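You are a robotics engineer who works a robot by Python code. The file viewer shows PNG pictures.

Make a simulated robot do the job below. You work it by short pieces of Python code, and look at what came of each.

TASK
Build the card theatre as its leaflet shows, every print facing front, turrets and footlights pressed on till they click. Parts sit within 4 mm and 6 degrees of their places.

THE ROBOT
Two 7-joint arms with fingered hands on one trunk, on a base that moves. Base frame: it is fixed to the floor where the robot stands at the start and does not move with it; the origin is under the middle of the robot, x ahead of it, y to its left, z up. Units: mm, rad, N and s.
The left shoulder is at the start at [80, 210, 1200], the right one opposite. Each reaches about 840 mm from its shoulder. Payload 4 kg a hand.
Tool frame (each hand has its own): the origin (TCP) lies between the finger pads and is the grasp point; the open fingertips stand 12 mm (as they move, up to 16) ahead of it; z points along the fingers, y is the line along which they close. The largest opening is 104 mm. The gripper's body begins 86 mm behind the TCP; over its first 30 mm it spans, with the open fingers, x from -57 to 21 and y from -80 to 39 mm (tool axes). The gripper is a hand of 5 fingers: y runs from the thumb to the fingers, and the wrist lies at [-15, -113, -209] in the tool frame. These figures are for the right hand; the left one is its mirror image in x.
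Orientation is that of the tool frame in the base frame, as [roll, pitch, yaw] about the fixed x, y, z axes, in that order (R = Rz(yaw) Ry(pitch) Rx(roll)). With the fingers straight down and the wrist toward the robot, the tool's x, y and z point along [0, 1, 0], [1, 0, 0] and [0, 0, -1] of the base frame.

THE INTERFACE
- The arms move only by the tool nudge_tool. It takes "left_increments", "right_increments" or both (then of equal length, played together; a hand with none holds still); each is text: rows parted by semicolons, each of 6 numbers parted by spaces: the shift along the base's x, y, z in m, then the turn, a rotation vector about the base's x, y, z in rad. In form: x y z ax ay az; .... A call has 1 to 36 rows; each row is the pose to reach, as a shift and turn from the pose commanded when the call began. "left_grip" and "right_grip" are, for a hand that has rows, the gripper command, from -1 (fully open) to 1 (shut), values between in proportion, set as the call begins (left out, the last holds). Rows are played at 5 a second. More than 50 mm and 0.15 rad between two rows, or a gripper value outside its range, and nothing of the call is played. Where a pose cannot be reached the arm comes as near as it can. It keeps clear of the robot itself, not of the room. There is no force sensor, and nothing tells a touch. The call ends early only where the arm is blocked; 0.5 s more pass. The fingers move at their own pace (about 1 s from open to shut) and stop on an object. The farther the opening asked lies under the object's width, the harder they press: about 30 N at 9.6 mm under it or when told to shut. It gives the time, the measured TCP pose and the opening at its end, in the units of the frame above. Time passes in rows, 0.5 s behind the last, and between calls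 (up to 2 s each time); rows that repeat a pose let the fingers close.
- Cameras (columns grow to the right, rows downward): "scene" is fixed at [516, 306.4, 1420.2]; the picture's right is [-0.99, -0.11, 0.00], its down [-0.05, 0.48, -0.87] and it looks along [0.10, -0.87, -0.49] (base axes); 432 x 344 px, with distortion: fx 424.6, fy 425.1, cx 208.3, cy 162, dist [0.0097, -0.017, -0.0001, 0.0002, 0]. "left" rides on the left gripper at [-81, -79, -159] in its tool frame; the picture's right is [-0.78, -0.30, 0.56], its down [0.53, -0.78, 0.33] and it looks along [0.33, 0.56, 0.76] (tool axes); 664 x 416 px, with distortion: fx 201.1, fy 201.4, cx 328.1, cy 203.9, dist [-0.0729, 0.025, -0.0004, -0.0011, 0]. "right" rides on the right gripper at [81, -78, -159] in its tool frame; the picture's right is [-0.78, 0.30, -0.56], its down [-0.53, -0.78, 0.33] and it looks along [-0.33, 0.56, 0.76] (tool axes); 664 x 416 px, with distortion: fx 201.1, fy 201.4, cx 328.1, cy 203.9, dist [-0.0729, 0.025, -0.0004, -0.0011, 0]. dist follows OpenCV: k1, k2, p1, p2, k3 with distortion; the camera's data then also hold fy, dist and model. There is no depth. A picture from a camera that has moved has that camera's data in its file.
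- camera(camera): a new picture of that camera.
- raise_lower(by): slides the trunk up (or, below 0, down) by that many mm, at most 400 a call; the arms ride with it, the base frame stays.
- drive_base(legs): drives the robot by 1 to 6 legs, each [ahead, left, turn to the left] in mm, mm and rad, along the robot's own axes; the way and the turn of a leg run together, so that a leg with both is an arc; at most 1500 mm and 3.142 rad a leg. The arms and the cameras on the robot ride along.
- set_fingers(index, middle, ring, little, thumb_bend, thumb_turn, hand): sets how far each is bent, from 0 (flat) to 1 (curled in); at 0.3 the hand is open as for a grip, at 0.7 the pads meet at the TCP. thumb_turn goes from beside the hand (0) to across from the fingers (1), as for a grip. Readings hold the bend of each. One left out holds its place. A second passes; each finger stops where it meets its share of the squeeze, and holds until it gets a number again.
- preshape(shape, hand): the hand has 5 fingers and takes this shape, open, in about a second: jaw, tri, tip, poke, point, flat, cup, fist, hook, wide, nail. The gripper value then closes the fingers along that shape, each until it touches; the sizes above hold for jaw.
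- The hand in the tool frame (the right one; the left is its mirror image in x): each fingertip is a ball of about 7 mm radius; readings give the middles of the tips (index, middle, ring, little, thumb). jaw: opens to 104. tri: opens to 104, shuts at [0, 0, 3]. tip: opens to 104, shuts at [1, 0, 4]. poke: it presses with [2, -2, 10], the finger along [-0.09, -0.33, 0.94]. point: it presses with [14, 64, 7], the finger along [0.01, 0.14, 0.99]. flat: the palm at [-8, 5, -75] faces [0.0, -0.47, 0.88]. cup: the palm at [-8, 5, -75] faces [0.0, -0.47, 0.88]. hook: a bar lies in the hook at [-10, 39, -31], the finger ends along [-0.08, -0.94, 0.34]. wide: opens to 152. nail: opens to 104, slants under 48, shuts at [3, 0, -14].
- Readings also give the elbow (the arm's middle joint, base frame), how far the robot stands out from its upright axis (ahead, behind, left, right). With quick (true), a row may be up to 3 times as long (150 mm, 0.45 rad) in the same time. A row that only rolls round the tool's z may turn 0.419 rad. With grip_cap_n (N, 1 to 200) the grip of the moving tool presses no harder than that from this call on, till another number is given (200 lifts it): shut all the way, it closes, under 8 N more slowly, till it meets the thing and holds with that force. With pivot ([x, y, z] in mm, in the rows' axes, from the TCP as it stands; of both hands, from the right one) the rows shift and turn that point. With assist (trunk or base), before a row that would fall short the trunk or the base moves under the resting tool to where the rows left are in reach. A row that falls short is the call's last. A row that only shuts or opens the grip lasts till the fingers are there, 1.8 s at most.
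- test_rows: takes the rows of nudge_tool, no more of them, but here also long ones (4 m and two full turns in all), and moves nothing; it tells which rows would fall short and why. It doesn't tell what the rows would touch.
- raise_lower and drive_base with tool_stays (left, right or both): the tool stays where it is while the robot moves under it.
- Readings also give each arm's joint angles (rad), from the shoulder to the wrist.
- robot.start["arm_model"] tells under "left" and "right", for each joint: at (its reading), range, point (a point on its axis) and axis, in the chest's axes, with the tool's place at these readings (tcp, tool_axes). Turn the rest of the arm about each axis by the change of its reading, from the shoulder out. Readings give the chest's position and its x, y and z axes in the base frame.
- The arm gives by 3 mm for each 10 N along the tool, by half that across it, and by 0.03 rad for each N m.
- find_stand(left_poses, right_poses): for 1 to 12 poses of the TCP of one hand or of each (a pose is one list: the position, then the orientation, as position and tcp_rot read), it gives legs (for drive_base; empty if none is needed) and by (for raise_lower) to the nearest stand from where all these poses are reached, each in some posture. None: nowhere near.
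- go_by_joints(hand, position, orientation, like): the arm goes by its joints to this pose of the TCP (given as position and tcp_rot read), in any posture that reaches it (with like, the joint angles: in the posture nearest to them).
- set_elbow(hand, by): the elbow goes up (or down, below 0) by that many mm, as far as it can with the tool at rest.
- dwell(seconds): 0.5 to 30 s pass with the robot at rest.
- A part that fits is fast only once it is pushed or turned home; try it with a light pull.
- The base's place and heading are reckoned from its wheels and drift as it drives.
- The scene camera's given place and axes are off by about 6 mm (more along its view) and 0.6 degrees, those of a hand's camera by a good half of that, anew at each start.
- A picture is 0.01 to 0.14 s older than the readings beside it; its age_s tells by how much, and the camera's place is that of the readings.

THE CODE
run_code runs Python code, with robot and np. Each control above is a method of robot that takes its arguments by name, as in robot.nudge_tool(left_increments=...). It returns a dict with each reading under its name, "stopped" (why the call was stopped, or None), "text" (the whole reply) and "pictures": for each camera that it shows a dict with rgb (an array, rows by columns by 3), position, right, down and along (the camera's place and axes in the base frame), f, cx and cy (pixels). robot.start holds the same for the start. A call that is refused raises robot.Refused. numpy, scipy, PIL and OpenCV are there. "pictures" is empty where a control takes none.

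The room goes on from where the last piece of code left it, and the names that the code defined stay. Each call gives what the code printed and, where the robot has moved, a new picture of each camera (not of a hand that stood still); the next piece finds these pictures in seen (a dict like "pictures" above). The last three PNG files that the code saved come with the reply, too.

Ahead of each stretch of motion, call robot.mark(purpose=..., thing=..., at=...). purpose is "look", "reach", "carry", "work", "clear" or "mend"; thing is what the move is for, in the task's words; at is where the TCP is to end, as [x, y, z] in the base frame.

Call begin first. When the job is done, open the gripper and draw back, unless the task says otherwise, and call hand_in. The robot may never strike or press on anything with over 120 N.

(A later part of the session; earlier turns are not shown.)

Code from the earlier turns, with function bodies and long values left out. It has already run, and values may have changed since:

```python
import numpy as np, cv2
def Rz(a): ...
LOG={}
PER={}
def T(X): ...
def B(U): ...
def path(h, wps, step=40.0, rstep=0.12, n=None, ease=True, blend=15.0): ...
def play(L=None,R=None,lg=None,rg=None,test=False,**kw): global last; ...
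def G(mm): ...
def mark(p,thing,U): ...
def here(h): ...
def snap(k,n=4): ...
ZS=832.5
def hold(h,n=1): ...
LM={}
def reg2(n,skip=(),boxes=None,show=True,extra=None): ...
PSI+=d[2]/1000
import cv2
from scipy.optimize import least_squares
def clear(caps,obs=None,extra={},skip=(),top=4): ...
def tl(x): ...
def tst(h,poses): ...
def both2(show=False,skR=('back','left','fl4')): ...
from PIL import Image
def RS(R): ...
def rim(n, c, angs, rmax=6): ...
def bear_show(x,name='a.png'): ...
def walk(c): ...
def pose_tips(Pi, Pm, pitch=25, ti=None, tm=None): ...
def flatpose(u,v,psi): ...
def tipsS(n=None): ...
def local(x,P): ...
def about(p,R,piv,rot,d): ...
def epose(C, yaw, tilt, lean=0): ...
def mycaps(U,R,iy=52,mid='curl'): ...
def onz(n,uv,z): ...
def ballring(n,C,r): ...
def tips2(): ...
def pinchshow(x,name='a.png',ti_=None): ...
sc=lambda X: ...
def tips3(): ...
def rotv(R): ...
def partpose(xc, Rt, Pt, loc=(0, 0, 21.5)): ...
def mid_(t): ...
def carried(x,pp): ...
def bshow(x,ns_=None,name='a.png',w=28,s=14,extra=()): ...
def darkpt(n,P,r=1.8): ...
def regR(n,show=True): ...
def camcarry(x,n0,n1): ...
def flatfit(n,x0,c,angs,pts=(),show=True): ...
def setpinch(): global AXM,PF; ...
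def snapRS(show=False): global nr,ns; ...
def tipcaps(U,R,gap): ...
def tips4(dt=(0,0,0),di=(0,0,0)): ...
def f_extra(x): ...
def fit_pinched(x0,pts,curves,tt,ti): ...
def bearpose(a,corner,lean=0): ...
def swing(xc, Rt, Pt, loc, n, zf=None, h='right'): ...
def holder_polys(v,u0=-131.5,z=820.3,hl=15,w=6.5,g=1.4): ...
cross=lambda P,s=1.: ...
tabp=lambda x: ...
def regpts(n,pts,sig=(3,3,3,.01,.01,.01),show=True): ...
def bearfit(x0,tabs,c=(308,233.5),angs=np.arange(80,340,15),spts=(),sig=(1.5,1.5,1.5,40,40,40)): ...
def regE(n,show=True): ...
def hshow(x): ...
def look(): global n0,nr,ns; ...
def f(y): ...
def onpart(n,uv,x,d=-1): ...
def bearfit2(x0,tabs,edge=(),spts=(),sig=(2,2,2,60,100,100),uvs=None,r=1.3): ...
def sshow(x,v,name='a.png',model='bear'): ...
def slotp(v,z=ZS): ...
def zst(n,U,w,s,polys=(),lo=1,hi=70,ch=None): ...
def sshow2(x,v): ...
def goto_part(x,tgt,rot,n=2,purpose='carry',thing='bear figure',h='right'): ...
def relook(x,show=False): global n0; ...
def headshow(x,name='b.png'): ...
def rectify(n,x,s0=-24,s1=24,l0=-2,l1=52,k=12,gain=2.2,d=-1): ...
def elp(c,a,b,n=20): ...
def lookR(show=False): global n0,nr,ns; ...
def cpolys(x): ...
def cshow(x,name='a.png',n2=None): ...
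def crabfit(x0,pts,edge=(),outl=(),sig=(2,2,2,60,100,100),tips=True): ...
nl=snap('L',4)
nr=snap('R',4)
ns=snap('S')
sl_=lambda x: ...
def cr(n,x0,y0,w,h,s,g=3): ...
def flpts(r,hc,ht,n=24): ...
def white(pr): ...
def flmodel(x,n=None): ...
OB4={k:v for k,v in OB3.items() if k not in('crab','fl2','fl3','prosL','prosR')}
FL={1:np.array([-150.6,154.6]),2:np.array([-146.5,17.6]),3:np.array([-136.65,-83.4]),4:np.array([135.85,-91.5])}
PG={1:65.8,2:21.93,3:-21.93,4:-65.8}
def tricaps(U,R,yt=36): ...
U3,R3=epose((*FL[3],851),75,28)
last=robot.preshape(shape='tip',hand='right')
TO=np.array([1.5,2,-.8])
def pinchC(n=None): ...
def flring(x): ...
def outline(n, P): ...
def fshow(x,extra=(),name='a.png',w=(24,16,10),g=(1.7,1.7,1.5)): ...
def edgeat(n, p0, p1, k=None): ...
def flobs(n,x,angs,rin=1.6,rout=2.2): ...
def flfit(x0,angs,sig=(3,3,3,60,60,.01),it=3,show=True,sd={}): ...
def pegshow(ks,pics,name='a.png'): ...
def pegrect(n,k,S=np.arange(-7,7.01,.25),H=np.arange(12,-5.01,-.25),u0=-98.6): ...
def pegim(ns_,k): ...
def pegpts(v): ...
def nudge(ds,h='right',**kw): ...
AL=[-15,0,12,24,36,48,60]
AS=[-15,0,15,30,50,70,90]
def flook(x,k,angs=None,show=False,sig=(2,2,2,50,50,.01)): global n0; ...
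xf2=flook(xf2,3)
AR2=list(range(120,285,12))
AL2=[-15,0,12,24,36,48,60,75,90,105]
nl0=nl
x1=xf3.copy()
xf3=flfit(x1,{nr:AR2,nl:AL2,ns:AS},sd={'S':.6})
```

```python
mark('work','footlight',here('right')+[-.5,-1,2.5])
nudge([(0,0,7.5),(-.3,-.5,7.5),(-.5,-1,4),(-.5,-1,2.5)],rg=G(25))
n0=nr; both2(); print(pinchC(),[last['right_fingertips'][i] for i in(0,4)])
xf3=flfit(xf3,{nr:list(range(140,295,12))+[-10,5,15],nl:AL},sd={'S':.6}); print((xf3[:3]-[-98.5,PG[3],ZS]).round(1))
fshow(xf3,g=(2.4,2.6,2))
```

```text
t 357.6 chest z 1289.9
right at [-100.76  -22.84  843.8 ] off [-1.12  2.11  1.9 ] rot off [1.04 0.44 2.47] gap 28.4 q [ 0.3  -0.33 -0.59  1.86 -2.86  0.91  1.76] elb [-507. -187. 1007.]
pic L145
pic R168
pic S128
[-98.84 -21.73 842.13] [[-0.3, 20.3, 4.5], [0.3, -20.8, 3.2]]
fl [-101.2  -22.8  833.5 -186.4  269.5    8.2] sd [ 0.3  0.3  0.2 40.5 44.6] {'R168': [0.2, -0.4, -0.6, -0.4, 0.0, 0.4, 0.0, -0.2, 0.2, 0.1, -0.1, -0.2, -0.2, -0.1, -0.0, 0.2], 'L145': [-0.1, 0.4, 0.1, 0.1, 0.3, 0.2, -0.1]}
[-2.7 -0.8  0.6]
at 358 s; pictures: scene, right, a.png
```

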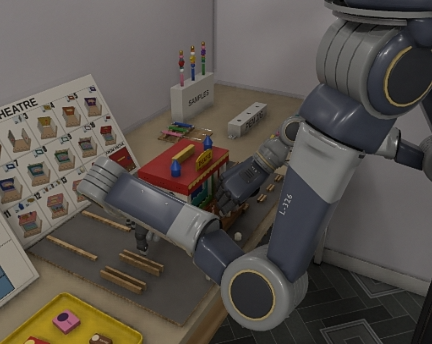

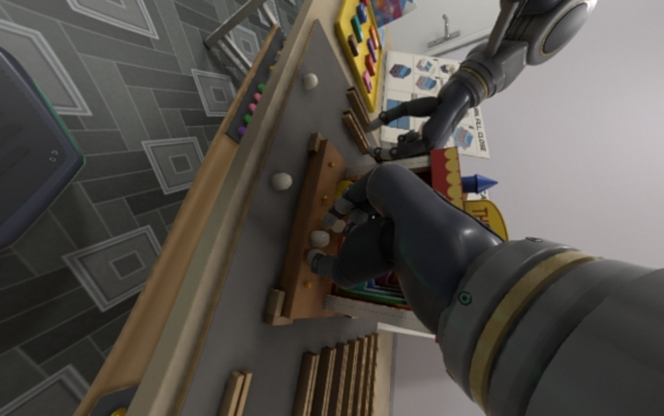

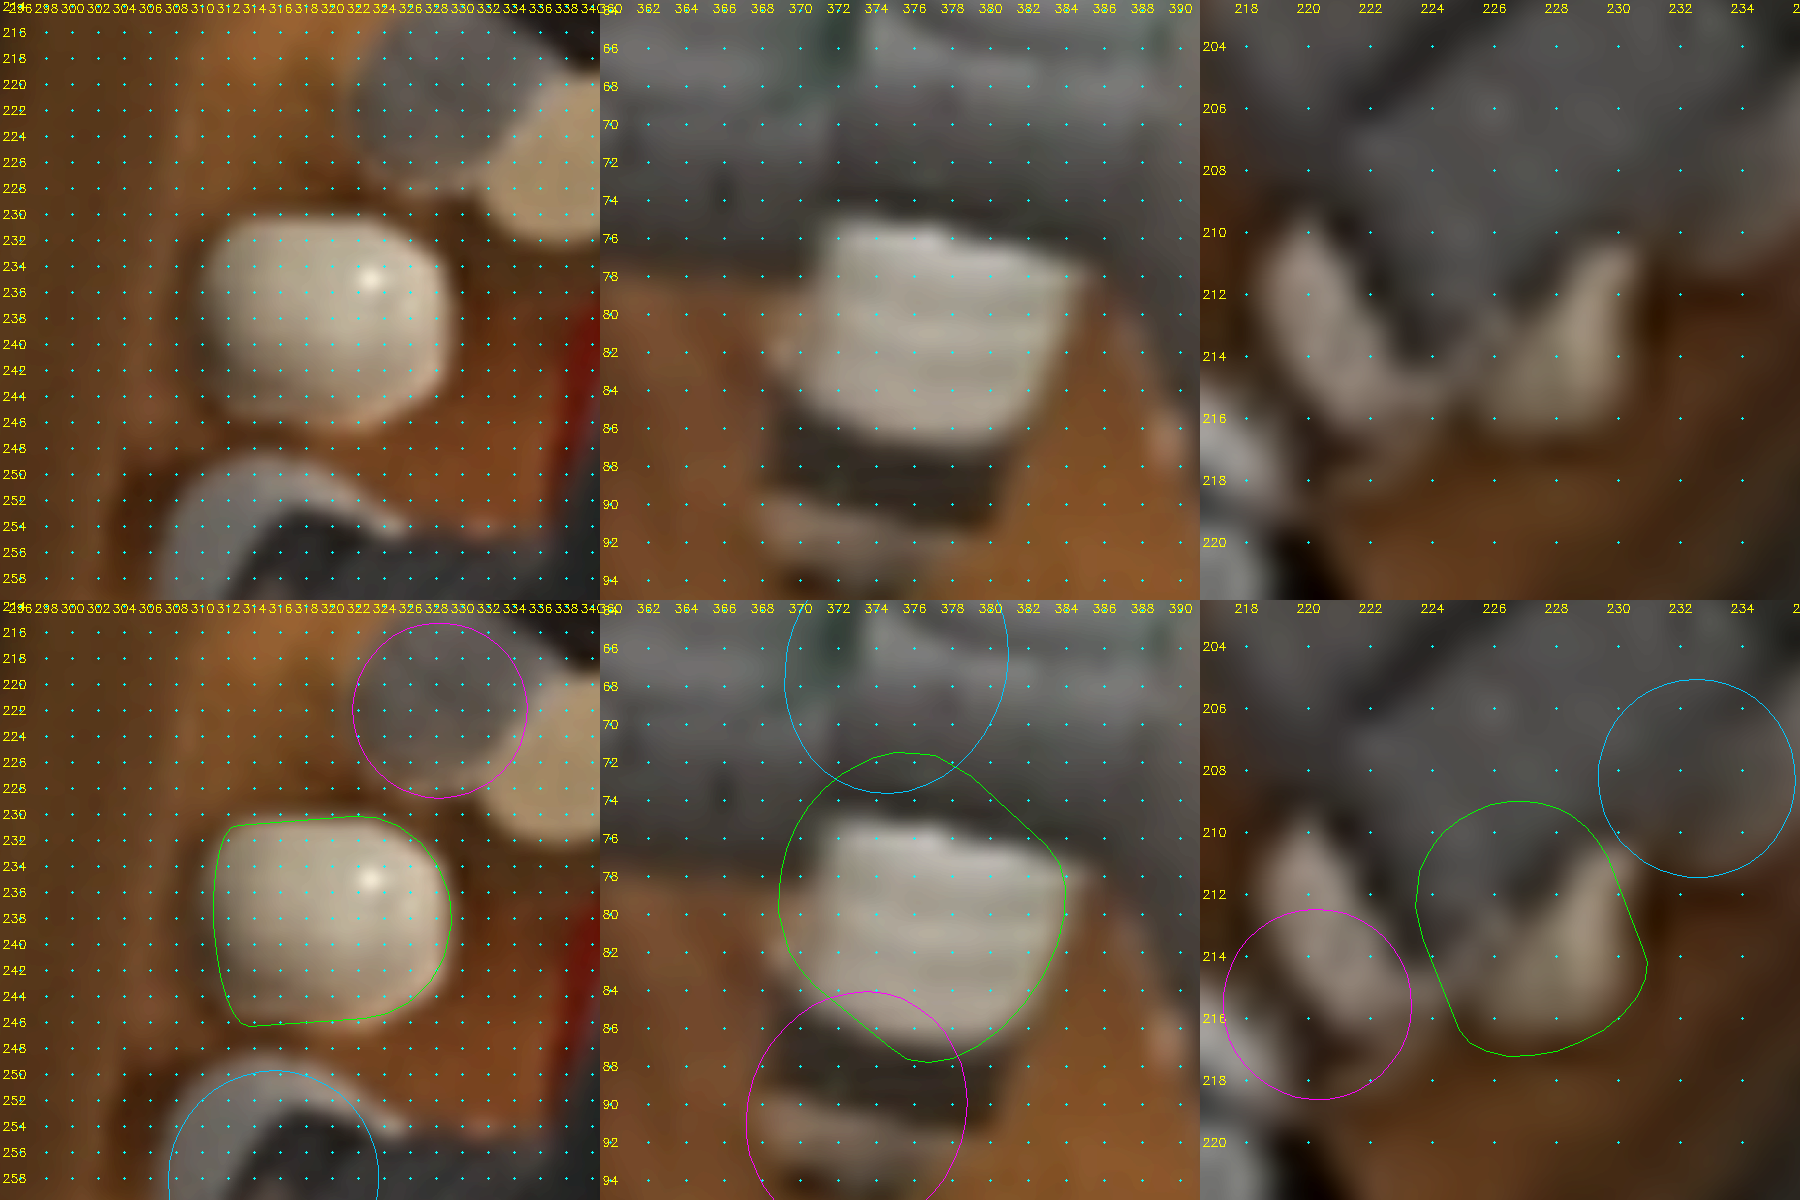

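```python
xs3=np.array([-98.3,-21.7,833.7,0,0,0.])
play(R=hold('right'),rg=1,grip_cap_n=12); print([last['right_fingertips'][i] for i in(0,4)])
both2(); nA,lA,sA=nr,nl,ns; print(pinchC()); fshow(xs3,name='b.png',g=(2.4,2.6,2))
nudge([(0,0,1.3),(0,0,2.6)])
both2(); print(pinchC(),[last['right_fingertips'][i] for i in(0,4)]); fshow(xs3,g=(2.4,2.6,2))
Image.fromarray(np.vstack([np.hstack([cr(n,290,210,60,60,12,2.4) for n in(nA,nr)]),np.hstack([cr(n,350,60,60,60,12,2.2) for n in(lA,nl)])])).save('c.png')
```

```text
t 361.7 chest z 1289.9
right at [-100.63  -22.89  843.7 ] off [-0.99  2.06  1.8 ] rot off [1.04 0.44 2.47] gap 13.7 q [ 0.3  -0.33 -0.58  1.86 -2.86  0.91  1.76] elb [-507. -187. 1007.]
[[1.6, 12.8, 3.9], [0.3, -12.9, 3.4]]
pic L146
pic R169
pic S129
[-98.52 -21.7  842.21]
t 362.6 chest z 1289.8
right at [-100.42  -24.33  844.3 ] off [-0.78  0.62 -0.2 ] rot off [0.71 2.6  3.  ] gap 13.3 q [ 0.3  -0.32 -0.58  1.86 -2.86  0.91  1.76] elb [-503. -189. 1010.]
pic L147
pic R170
pic S130
[-99.38 -23.31 841.28] [[1.6, 12.8, 3.9], [1.7, -11.2, 1.6]]
at 363 s; pictures: scene, right, b.png, a.png, c.png
```

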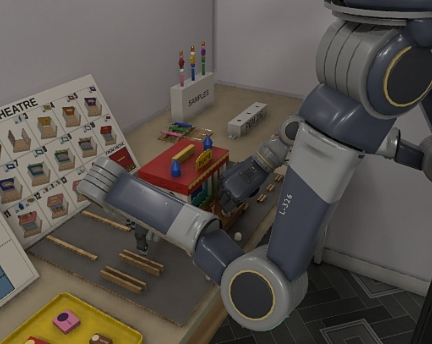

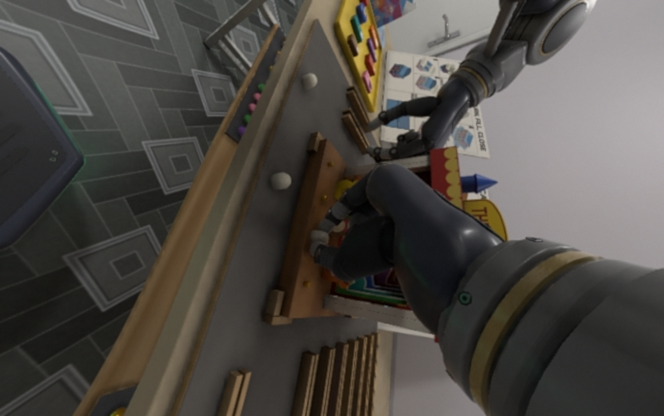

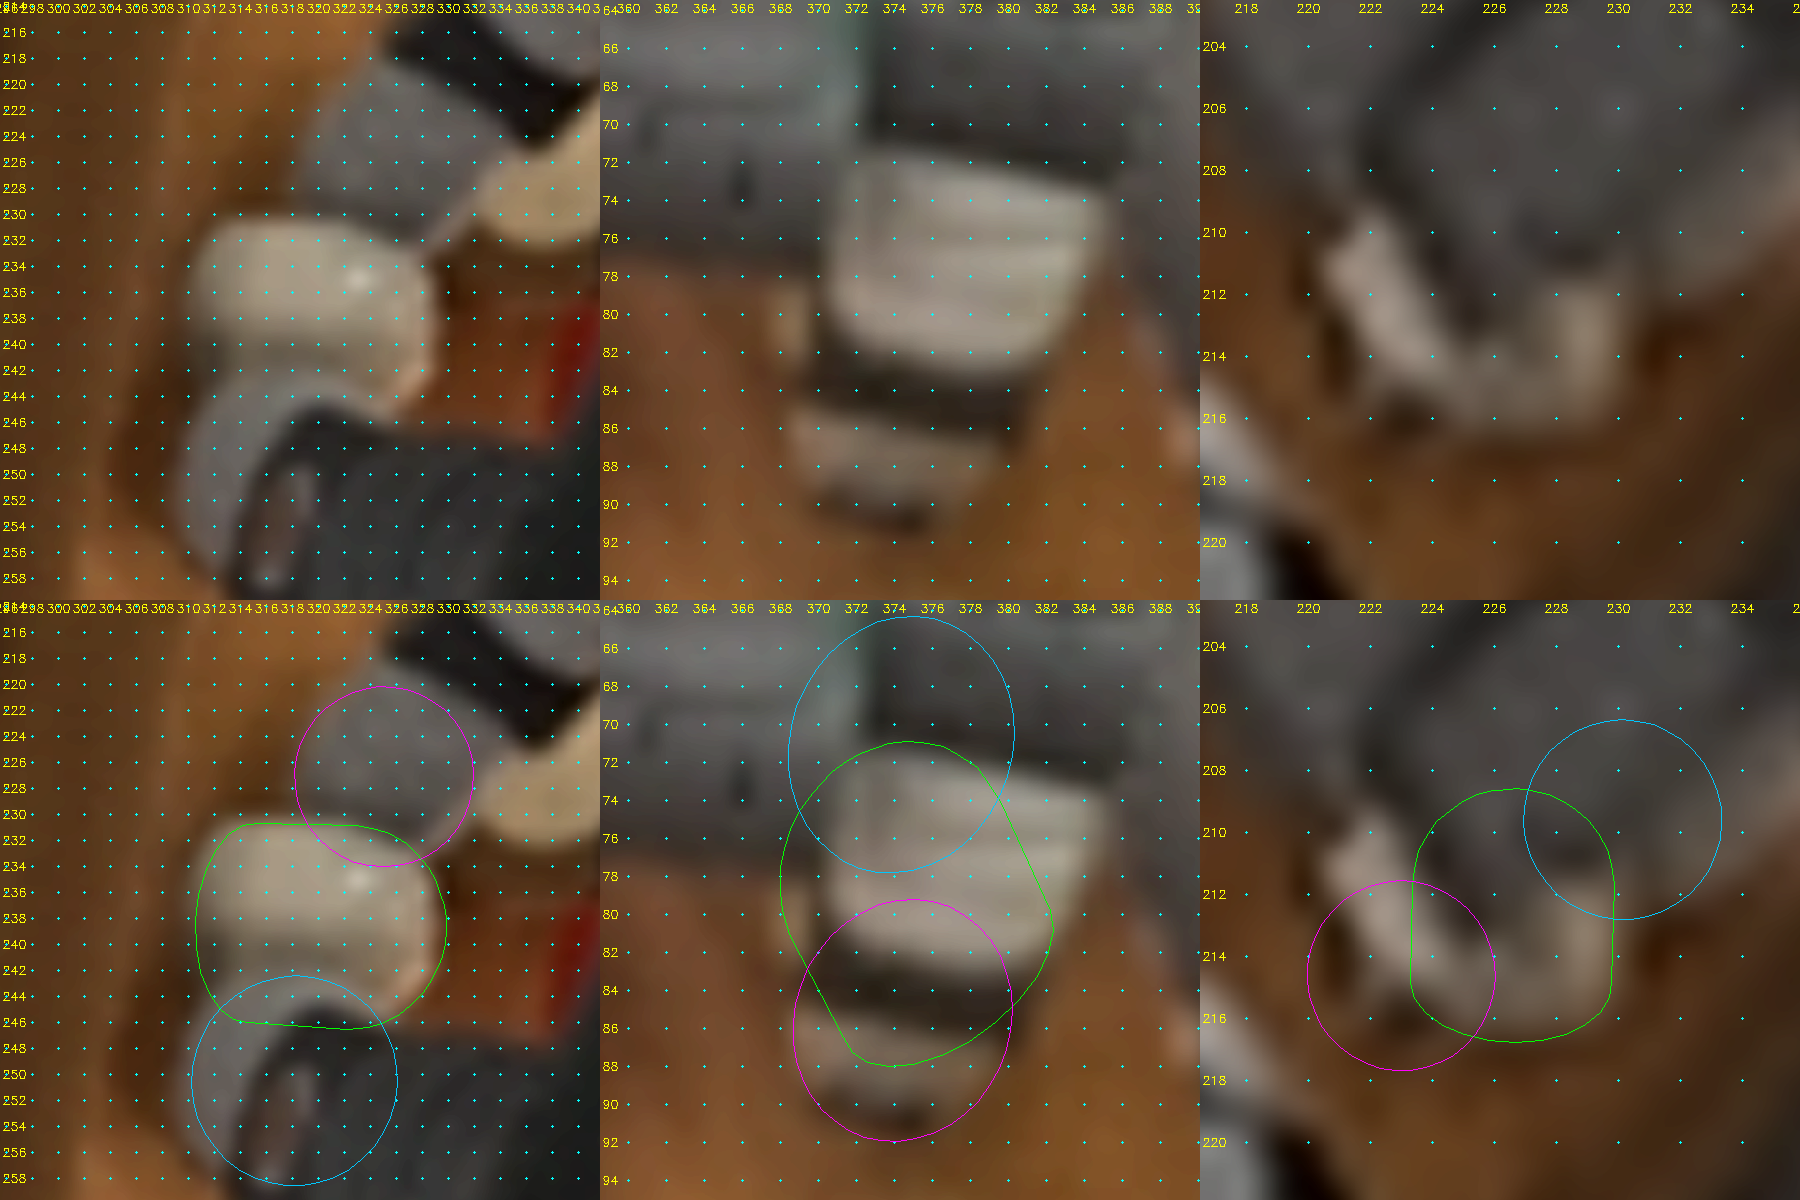

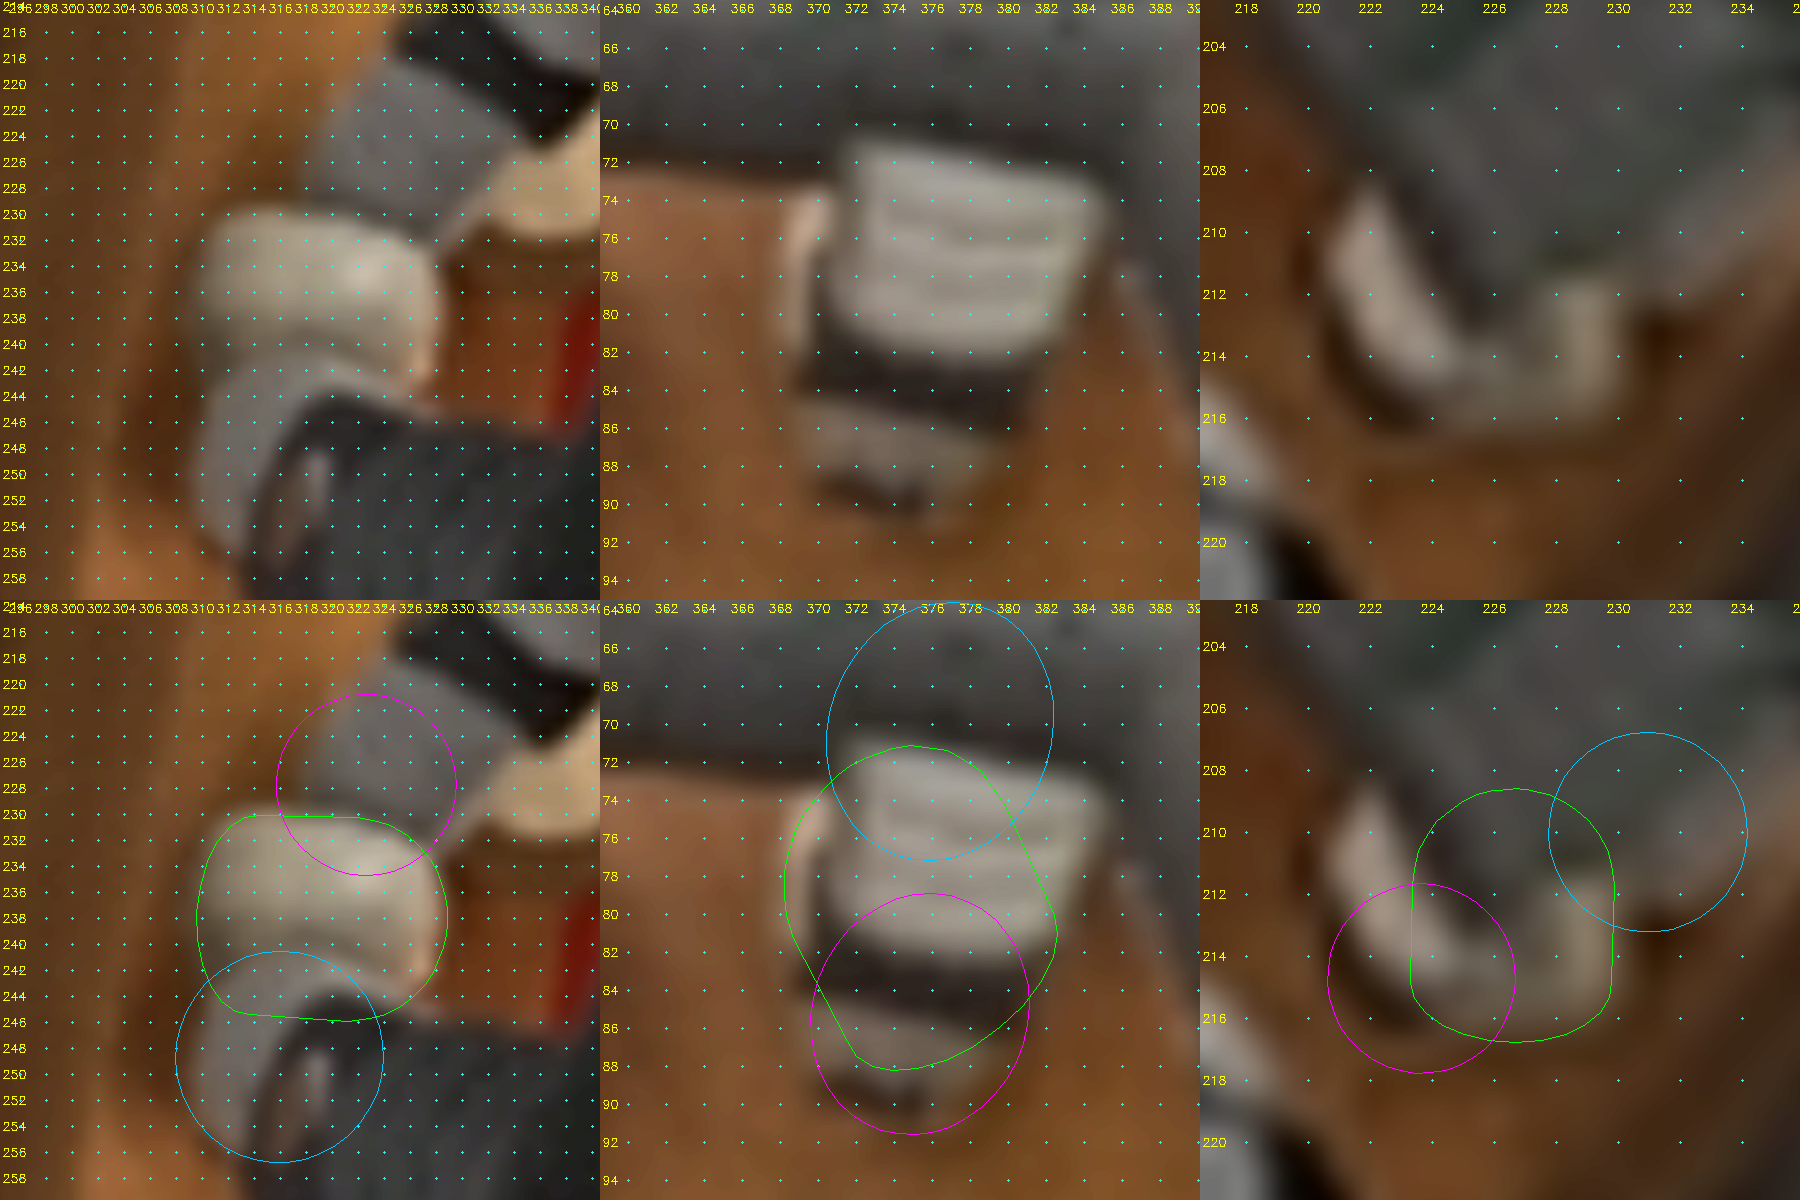

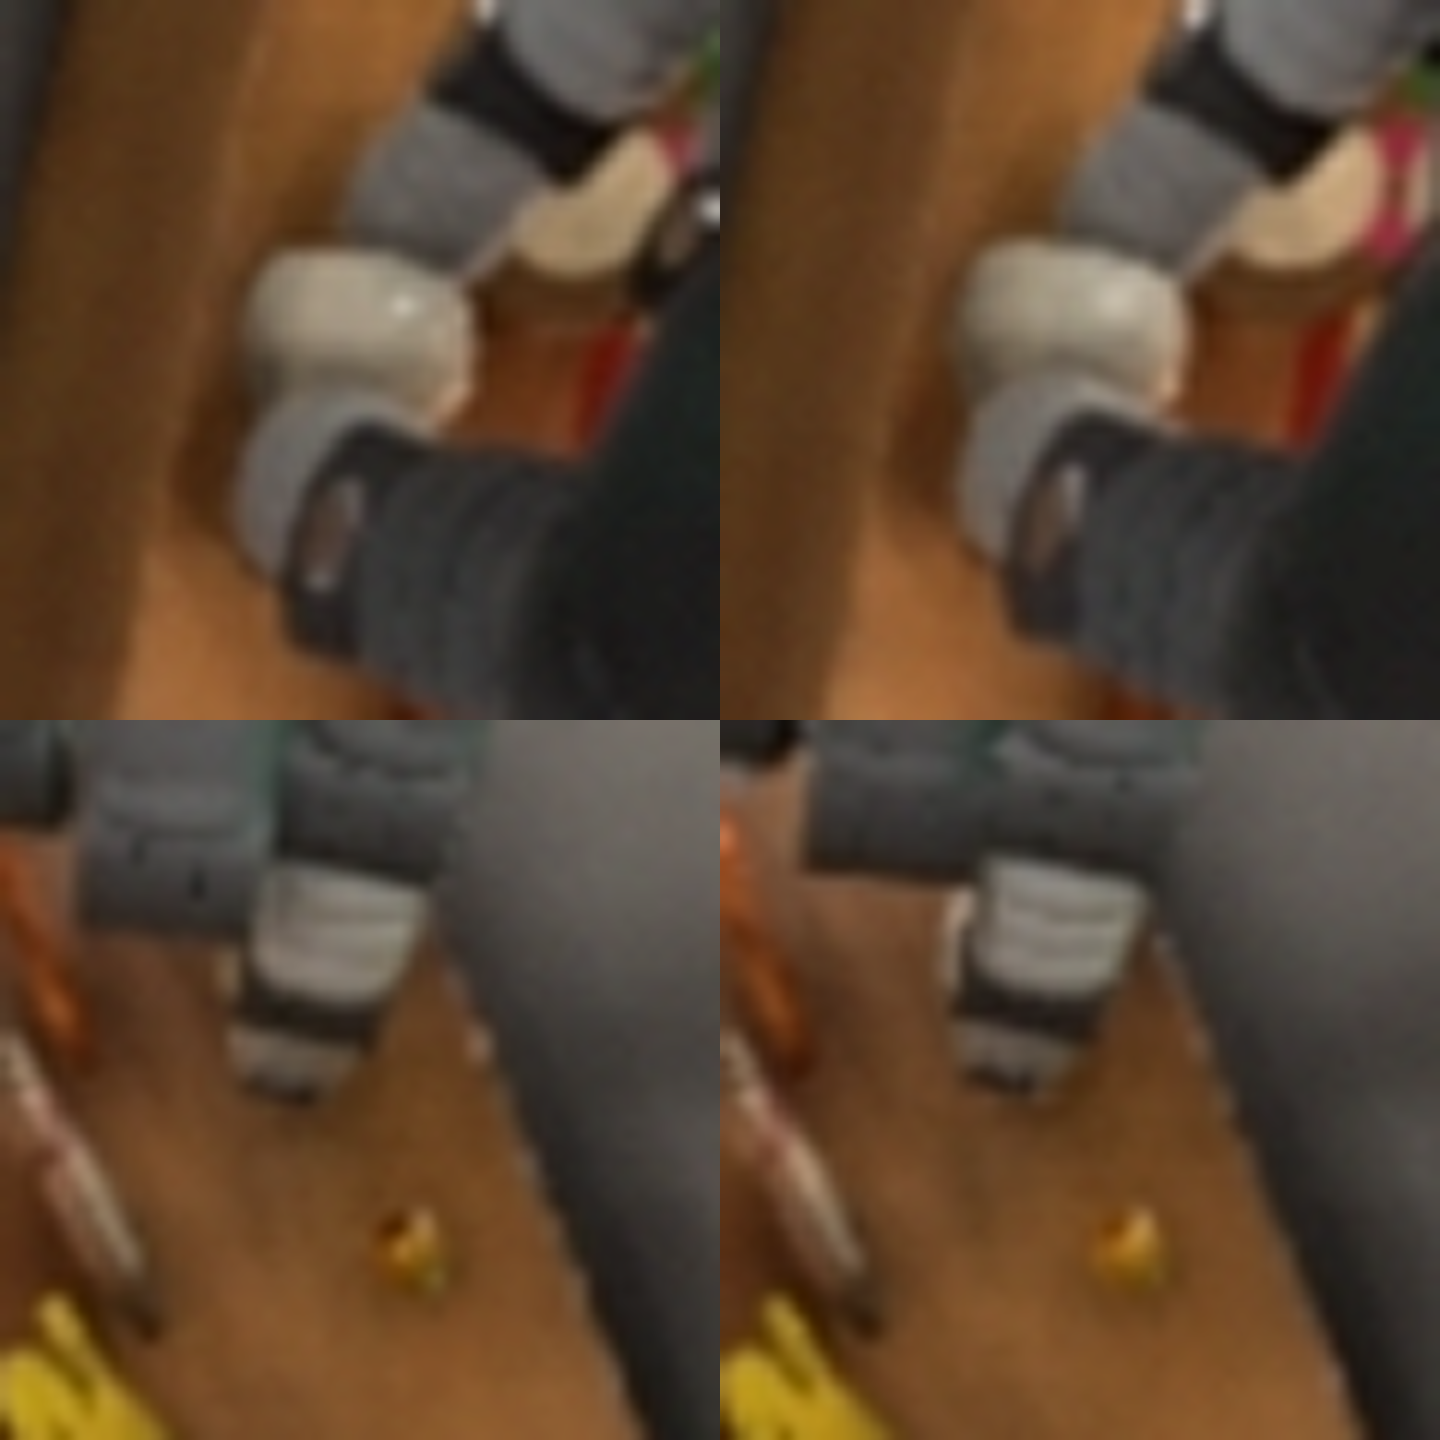

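```python
def shift2(n0_,n1_,box):
    x0,y0,x1,y1=box; g=lambda n:cv2.GaussianBlur(np.log(np.asarray(LOG[n]['rgb'],np.float32).mean(2)+5),(0,0),.7)
    a,b=g(n0_),g(n1_); X,Y=np.meshgrid(np.arange(x0,x1,dtype=np.float32),np.arange(y0,y1,dtype=np.float32)); A=a[y0:y1,x0:x1]
    from scipy.ndimage import map_coordinates
    f=lambda q:((lambda Bq:(Bq-Bq.mean())-(A-A.mean()))(map_coordinates(b,[Y+q[1],X+q[0]],order=3))).ravel()
    return least_squares(f,[0,0],diff_step=None).x.round(2)
for nm,box in [('duck',(348,105,374,138)),('peg1',(386,124,400,138)),('fl1',(470,178,500,208)),('fl2',(416,80,440,104)),('block',(410,135,432,165)),('holder',(350,245,400,285)),('roof',(270,55,305,95))]: print(nm,shift2(lA,nl,box))
for nm,box in [('fl2',(268,168,294,194)),('peg4',(300,278,316,292)),('block',(262,286,290,328)),('holder',(220,370,252,410))]: print('R',nm,shift2(nA,nr,box))
```

```text
duck [ 0.2  -0.13]
peg1 [-0.25 -0.12]
fl1 [0.18 0.08]
fl2 [0.14 0.05]
block [ 0.28 -0.11]
holder [0.18 0.05]
roof [ 0.13 -0.01]
R fl2 [-0.69 -0.54]
R peg4 [ 0.14 -0.51]
R block [-0.73 -0.57]
R holder [-0.93 -0.89]
at 363 s; pictures: none, as the robot has not moved
```

```python
LM['fs3']=(np.array([-98.4,-21.8,833.7+8.3]),'fl')
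p=here('right')
U2,R2=epose((*FL[2],820.0),70,28)
# commanded = true pinch centre minus the offset seen so far
def cmdfor(C,yaw,tilt,d): U,R=epose(C,yaw,tilt); return U-RS(R)@TO-np.array(d,float),R
U,R=epose((-98.84,-21.73,842.13),75,28); dOff=U-RS(R)@TO-(p-[0,0,2.6]); print('true-cmd',dOff)
U2,R2=cmdfor((*FL[2],820.2),70,28,dOff); print(U2)
Rm=epose((0,0,0),73,28)[1]
W=[(p+[-2,0,4],R3),(p+[-24,4,8],Rm),(U2+[2,-4,20],R2),(U2,R2)]
L=path('right',W,step=13,blend=9); print([T(q[0]).round(0).tolist() for q in L]); print(tst('right',[(T(a),b) for a,b in L]).split('\n')[0])
for C,yw in [((-98.6,PG[2],850),70),((*FL[1],820),60),((-98.6,PG[1],850),70)]:
    print(C,tst('right',[(U2,R2),epose(C,yw,28)]).split('\n')[0])
```

```text
true-cmd [1.23 1.31 3.41]
[-147.47   14.35  819.97]
[[-103.0, -25.0, 849.0], [-114.0, -23.0, 851.0], [-125.0, -19.0, 852.0], [-131.0, -10.0, 848.0], [-137.0, -1.0, 845.0], [-144.0, 8.0, 841.0], [-146.0, 12.0, 832.0], [-147.0, 14.0, 824.0], [-147.0, 14.0, 820.0]]
right hand would fall short: row 2, 3, 4, 5, 6, 7, 8, 9 (row 2: joint 5 at its end (1 is at the shoulder); short by 12.0 mm and 0.017 rad; another posture of the arm reaches the last pose; with assist the robot looks for a place from which the rows are in reach)
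(-98.6, 21.93, 850) right hand would fall short: row 1, 2 (row 1: the arm would meet the robot's body; short by 64.0 mm and 0.087 rad; another posture of the arm reaches the last pose; with assist the robot looks for a place from which the rows are in reach)
(np.float64(-150.6), np.float64(154.6), 820) right hand would fall short: row 1, 2 (row 1: the arm would meet the robot's body; short by 64.0 mm and 0.087 rad; another posture of the arm reaches the last pose; with assist the robot looks for a place from which the rows are in reach)
(-98.6, 65.8, 850) right hand would fall short: row 1, 2 (row 1: the arm would meet the robot's body; short by 64.0 mm and 0.087 rad; another posture of the arm reaches the last pose; with assist the robot looks for a place from which the rows are in reach)
at 363 s; pictures: scene
```

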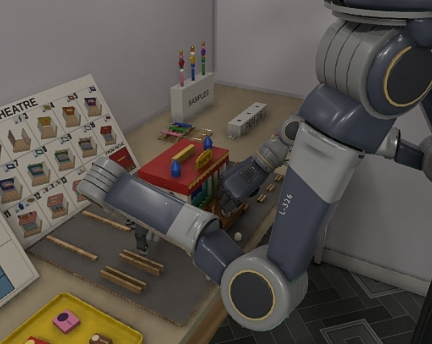

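```python
print(T(np.array(last['chest position'])),last['left_joint angles'],T(np.array(last['left_elbow'])))
OB5=dict(OB4); OB5['fs3']=([-106,-30,833],[-91,-14,850])
def tsts(h,poses): return tst(h,poses).split('\n')[0][:260]
for yw,tl in ((120,28),(112,28),(120,24),(105,24),(125,20)):
    U4,R4=cmdfor((*FL[4],820.2),yw,tl,dOff)
    W=[(p+[0,-3,16],R3),(np.array([-125,-130,875.]),epose((0,0,0),80,28)[1]),(np.array([0,-185,885.]),epose((0,0,0),100,tl)[1]),(np.array([128,-140,870.]),R4),(U4+[0,-4,25],R4),(U4,R4)]
    print(yw,tl,tsts('right',W)); print('    ',clear(tipcaps(U4+dOff,R4,26),OB5,skip=('mat','table'),top=3), clear(tipcaps(*epose((-98.6,PG[4],851),78,tl),26),OB5,skip=('mat','table','stage','peg4'),top=3))
MIR=np.diag([1,-1,1.]); MX=np.diag([-1,1,1.])
def eposeL(C,yaw,tilt):
    U,R=epose((C[0],-C[1],C[2]),yaw,tilt); return MIR@U,Rz(PSI)@MIR@RS(R)@MX
for nm,C,yw in [('fl1',(*FL[1],820),75),('peg1',(-98.6,PG[1],850),75),('fl2',(*FL[2],820),75),('peg2',(-98.6,PG[2],850),75)]:
    print(nm,tsts('left',[eposeL((-140,160,860),75,28),eposeL(C,yw,28)]))
```

```text
[-473.13    0.76 1289.8 ] [0.874, 0.469, -0.986, 1.395, 0.995, -1.433, -1.229] [-328.97  316.72 1015.9 ]
120 28 every row is in reach
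     [(10.8, 'wallR', 'palm'), (18.7, 'green', 'i3'), (26.0, 'rack', 't2')] [(3.9, 'fs3', 'i1'), (10.5, 'crab', 'i1'), (13.3, 'roof', 'l2')]
112 28 every row is in reach
     [(8.7, 'wallR', 'palm'), (14.3, 'green', 'palm'), (21.6, 'rack', 't2')] [(3.9, 'fs3', 'i1'), (10.5, 'crab', 'i1'), (13.3, 'roof', 'l2')]
120 24 every row is in reach
     [(14.6, 'wallR', 'palm'), (21.0, 'green', 'i3'), (27.0, 'roof', 'palm')] [(4.2, 'fs3', 'i1'), (8.0, 'roof', 'l2'), (10.5, 'crab', 'i1')]
105 24 every row is in reach
     [(14.8, 'wallR', 'palm'), (16.2, 'green', 'palm'), (19.5, 'rack', 't2')] [(4.2, 'fs3', 'i1'), (8.0, 'roof', 'l2'), (10.5, 'crab', 'i1')]
125 20 right hand would fall short: row 6 (row 6: joint 4 at its end (1 is at the shoulder); short by 24.0 mm and 0.0 rad; the last pose is in reach with the trunk moved by -50.0 mm; with assist the robot looks for a place from which the rows are in reach)
     [(20.0, 'wallR', 'palm'), (25.0, 'green', 'i3'), (28.5, 'roof', 'palm')] [(2.4, 'roof', 'l2'), (4.5, 'fs3', 'i1'), (10.5, 'crab', 'i1')]
fl1 every row is in reach
peg1 every row is in reach
fl2 every row is in reach
peg2 every row is in reach
at 363 s; pictures: scene
```

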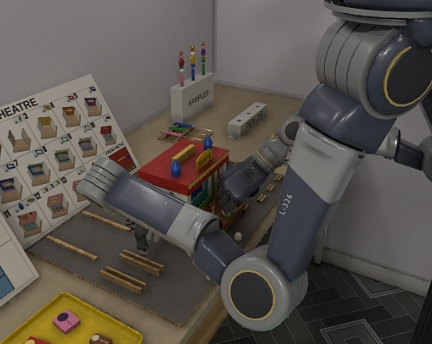

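```python
TL=26
U4,R4=cmdfor((*FL[4],840),110,TL,dOff)
W=[(p+[-1,-2,15],R3),(np.array([-118,-75,868.]),epose((0,0,0),76,27)[1]),(np.array([-95,-150,878.]),epose((0,0,0),82,TL)[1]),(np.array([20,-172,880.]),epose((0,0,0),98,TL)[1]),(np.array([128,-140,868.]),R4),(U4,R4)]
L=path('right',W,step=42,blend=22)
worst=[(clear(tipcaps(T(a)+dOff,b,24),OB5,skip=('mat','table','stage'),top=1)[0],T(a).round(0).tolist()) for a,b in L]
for w_ in worst: print(w_)
print(tsts('right',[(T(a),b) for a,b in L]))
```

```text
((3.7, 'fs3', 'i1'), [-102.0, -32.0, 860.0])
((19.2, 'fs3', 'i1'), [-116.0, -70.0, 867.0])
((13.4, 'roof', 'l1'), [-108.0, -108.0, 872.0])
((25.3, 'roof', 'l2'), [-96.0, -147.0, 878.0])
((21.4, 'roof', 'r2'), [-58.0, -157.0, 879.0])
((28.8, 'roof', 'm3'), [-18.0, -165.0, 879.0])
((37.8, 'roof', 'r2'), [22.0, -171.0, 880.0])
((27.3, 'roof', 'r2'), [61.0, -160.0, 875.0])
((20.1, 'roof', 'm3'), [100.0, -148.0, 871.0])
((19.1, 'roof', 'i3'), [130.0, -130.0, 862.0])
((7.7, 'roof', 'palm'), [134.0, -106.0, 847.0])
((11.3, 'wallR', 'palm'), [136.0, -94.0, 840.0])
every row is in reach
at 363 s; pictures: scene
```

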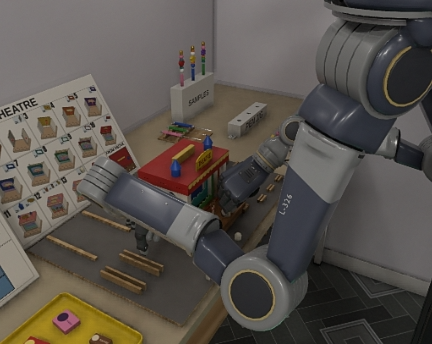

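```python
U4,R4=cmdfor((*FL[4],836),116,TL,dOff)
W=[(p+[-3,0,19],R3),(np.array([-122,-75,868.]),epose((0,0,0),76,27)[1]),(np.array([-100,-155,876.]),epose((0,0,0),84,TL)[1]),(np.array([20,-175,874.]),epose((0,0,0),102,TL)[1]),(np.array([134,-145,853.]),R4),(U4,R4)]
L=[(B(p+[-1,0,8]),R3)]+path('right',W,step=42,blend=14)
worst=[(clear(tipcaps(T(a)+dOff,b,24),OB5,skip=('mat','table','stage'),top=1)[0],T(a).round(0).tolist()) for a,b in L]
print(worst); r_=tsts('right',[(T(a),b) for a,b in L]); print(r_)
assert r_.startswith('every') and min(w_[0][0] for w_ in worst[1:])>6
mark('clear','footlight',p+[-3,0,19])
nudge([(0,0,-2.2)],rg=G(24))
mark('reach','footlight',U4)
play(R=L,grip_cap_n=16)
print([last['right_fingertips'][i] for i in(0,4)])
n0=nr; nl_=nl; nl=snap('L',4); PER[nl]=PER[nl_].copy(); reg2(nl,skip=('back','left','right','fl4'),show=True); nr=snap('R',4); PER[nr]=PER[n0].copy(); ns=snap('S')
Image.fromarray(cv2.resize(np.clip(np.asarray(LOG[nr]['rgb'],float)*1.5,0,255).astype(np.uint8),None,fx=2.6,fy=2.6,interpolation=cv2.INTER_CUBIC)).save('b.png')
xf=np.array([*FL[4],811.7,0,0,0.]); fshow(xf,w=(30,20,14),g=(2,2,2)); print(pinchC())
```

```text
[((2.5, 'fs3', 'i1'), [-101.0, -25.0, 852.0]), ((9.3, 'fs3', 'i1'), [-103.0, -25.0, 864.0]), ((13.9, 'fs3', 'i1'), [-117.0, -62.0, 867.0]), ((21.4, 'roof', 'l1'), [-115.0, -99.0, 870.0]), ((22.8, 'roof', 'l2'), [-105.0, -136.0, 874.0]), ((29.0, 'roof', 'r2'), [-81.0, -158.0, 876.0]), ((28.8, 'roof', 'm3'), [-42.0, -165.0, 875.0]), ((37.5, 'roof', 'r2'), [-4.0, -171.0, 874.0]), ((35.7, 'rack', 't1'), [35.0, -171.0, 871.0]), ((28.8, 'rack', 't1'), [72.0, -161.0, 864.0]), ((22.7, 'rack', 'i1'), [109.0, -152.0, 858.0]), ((22.7, 'rack', 'i1'), [135.0, -133.0, 849.0]), ((14.5, 'roof', 'palm'), [136.0, -107.0, 840.0]), ((11.6, 'wallR',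 'palm'), [136.0, -94.0, 836.0])]
every row is in reach
t 363.3 chest z 1290.0
right at [-100.01  -24.26  844.3 ] off [-0.37  0.69  2.  ] rot off [1.04 0.44 4.47] gap 18.1 q [ 0.3  -0.32 -0.58  1.86 -2.86  0.91  1.76] elb [-503. -189. 1010.]
t 366.8 chest z 1289.7
right at [135.25 -93.09 837.9 ] off [-1.05  0.82  2.16] rot off [-4.37 -1.27  3.41] gap 25.6 q [ 0.03  0.85  0.04  0.51 -2.39  1.41  0.75] elb [-182. -215. 1076.]
[[-0.1, 18.7, 4.0], [-0.2, -18.9, 3.1]]
pic L148
L148 per [ 0.45 -0.83 -0.56  2.94  1.51  0.42] fl1:2/0.9 fl2:2/0.2 peg1:2/0.2 peg2:2/0.3 peg4:2/0.3 front:8/0.5
pic R171
pic S131
[135.28 -91.7  834.85]
at 367 s; pictures: scene, right, b.png, a.png
```

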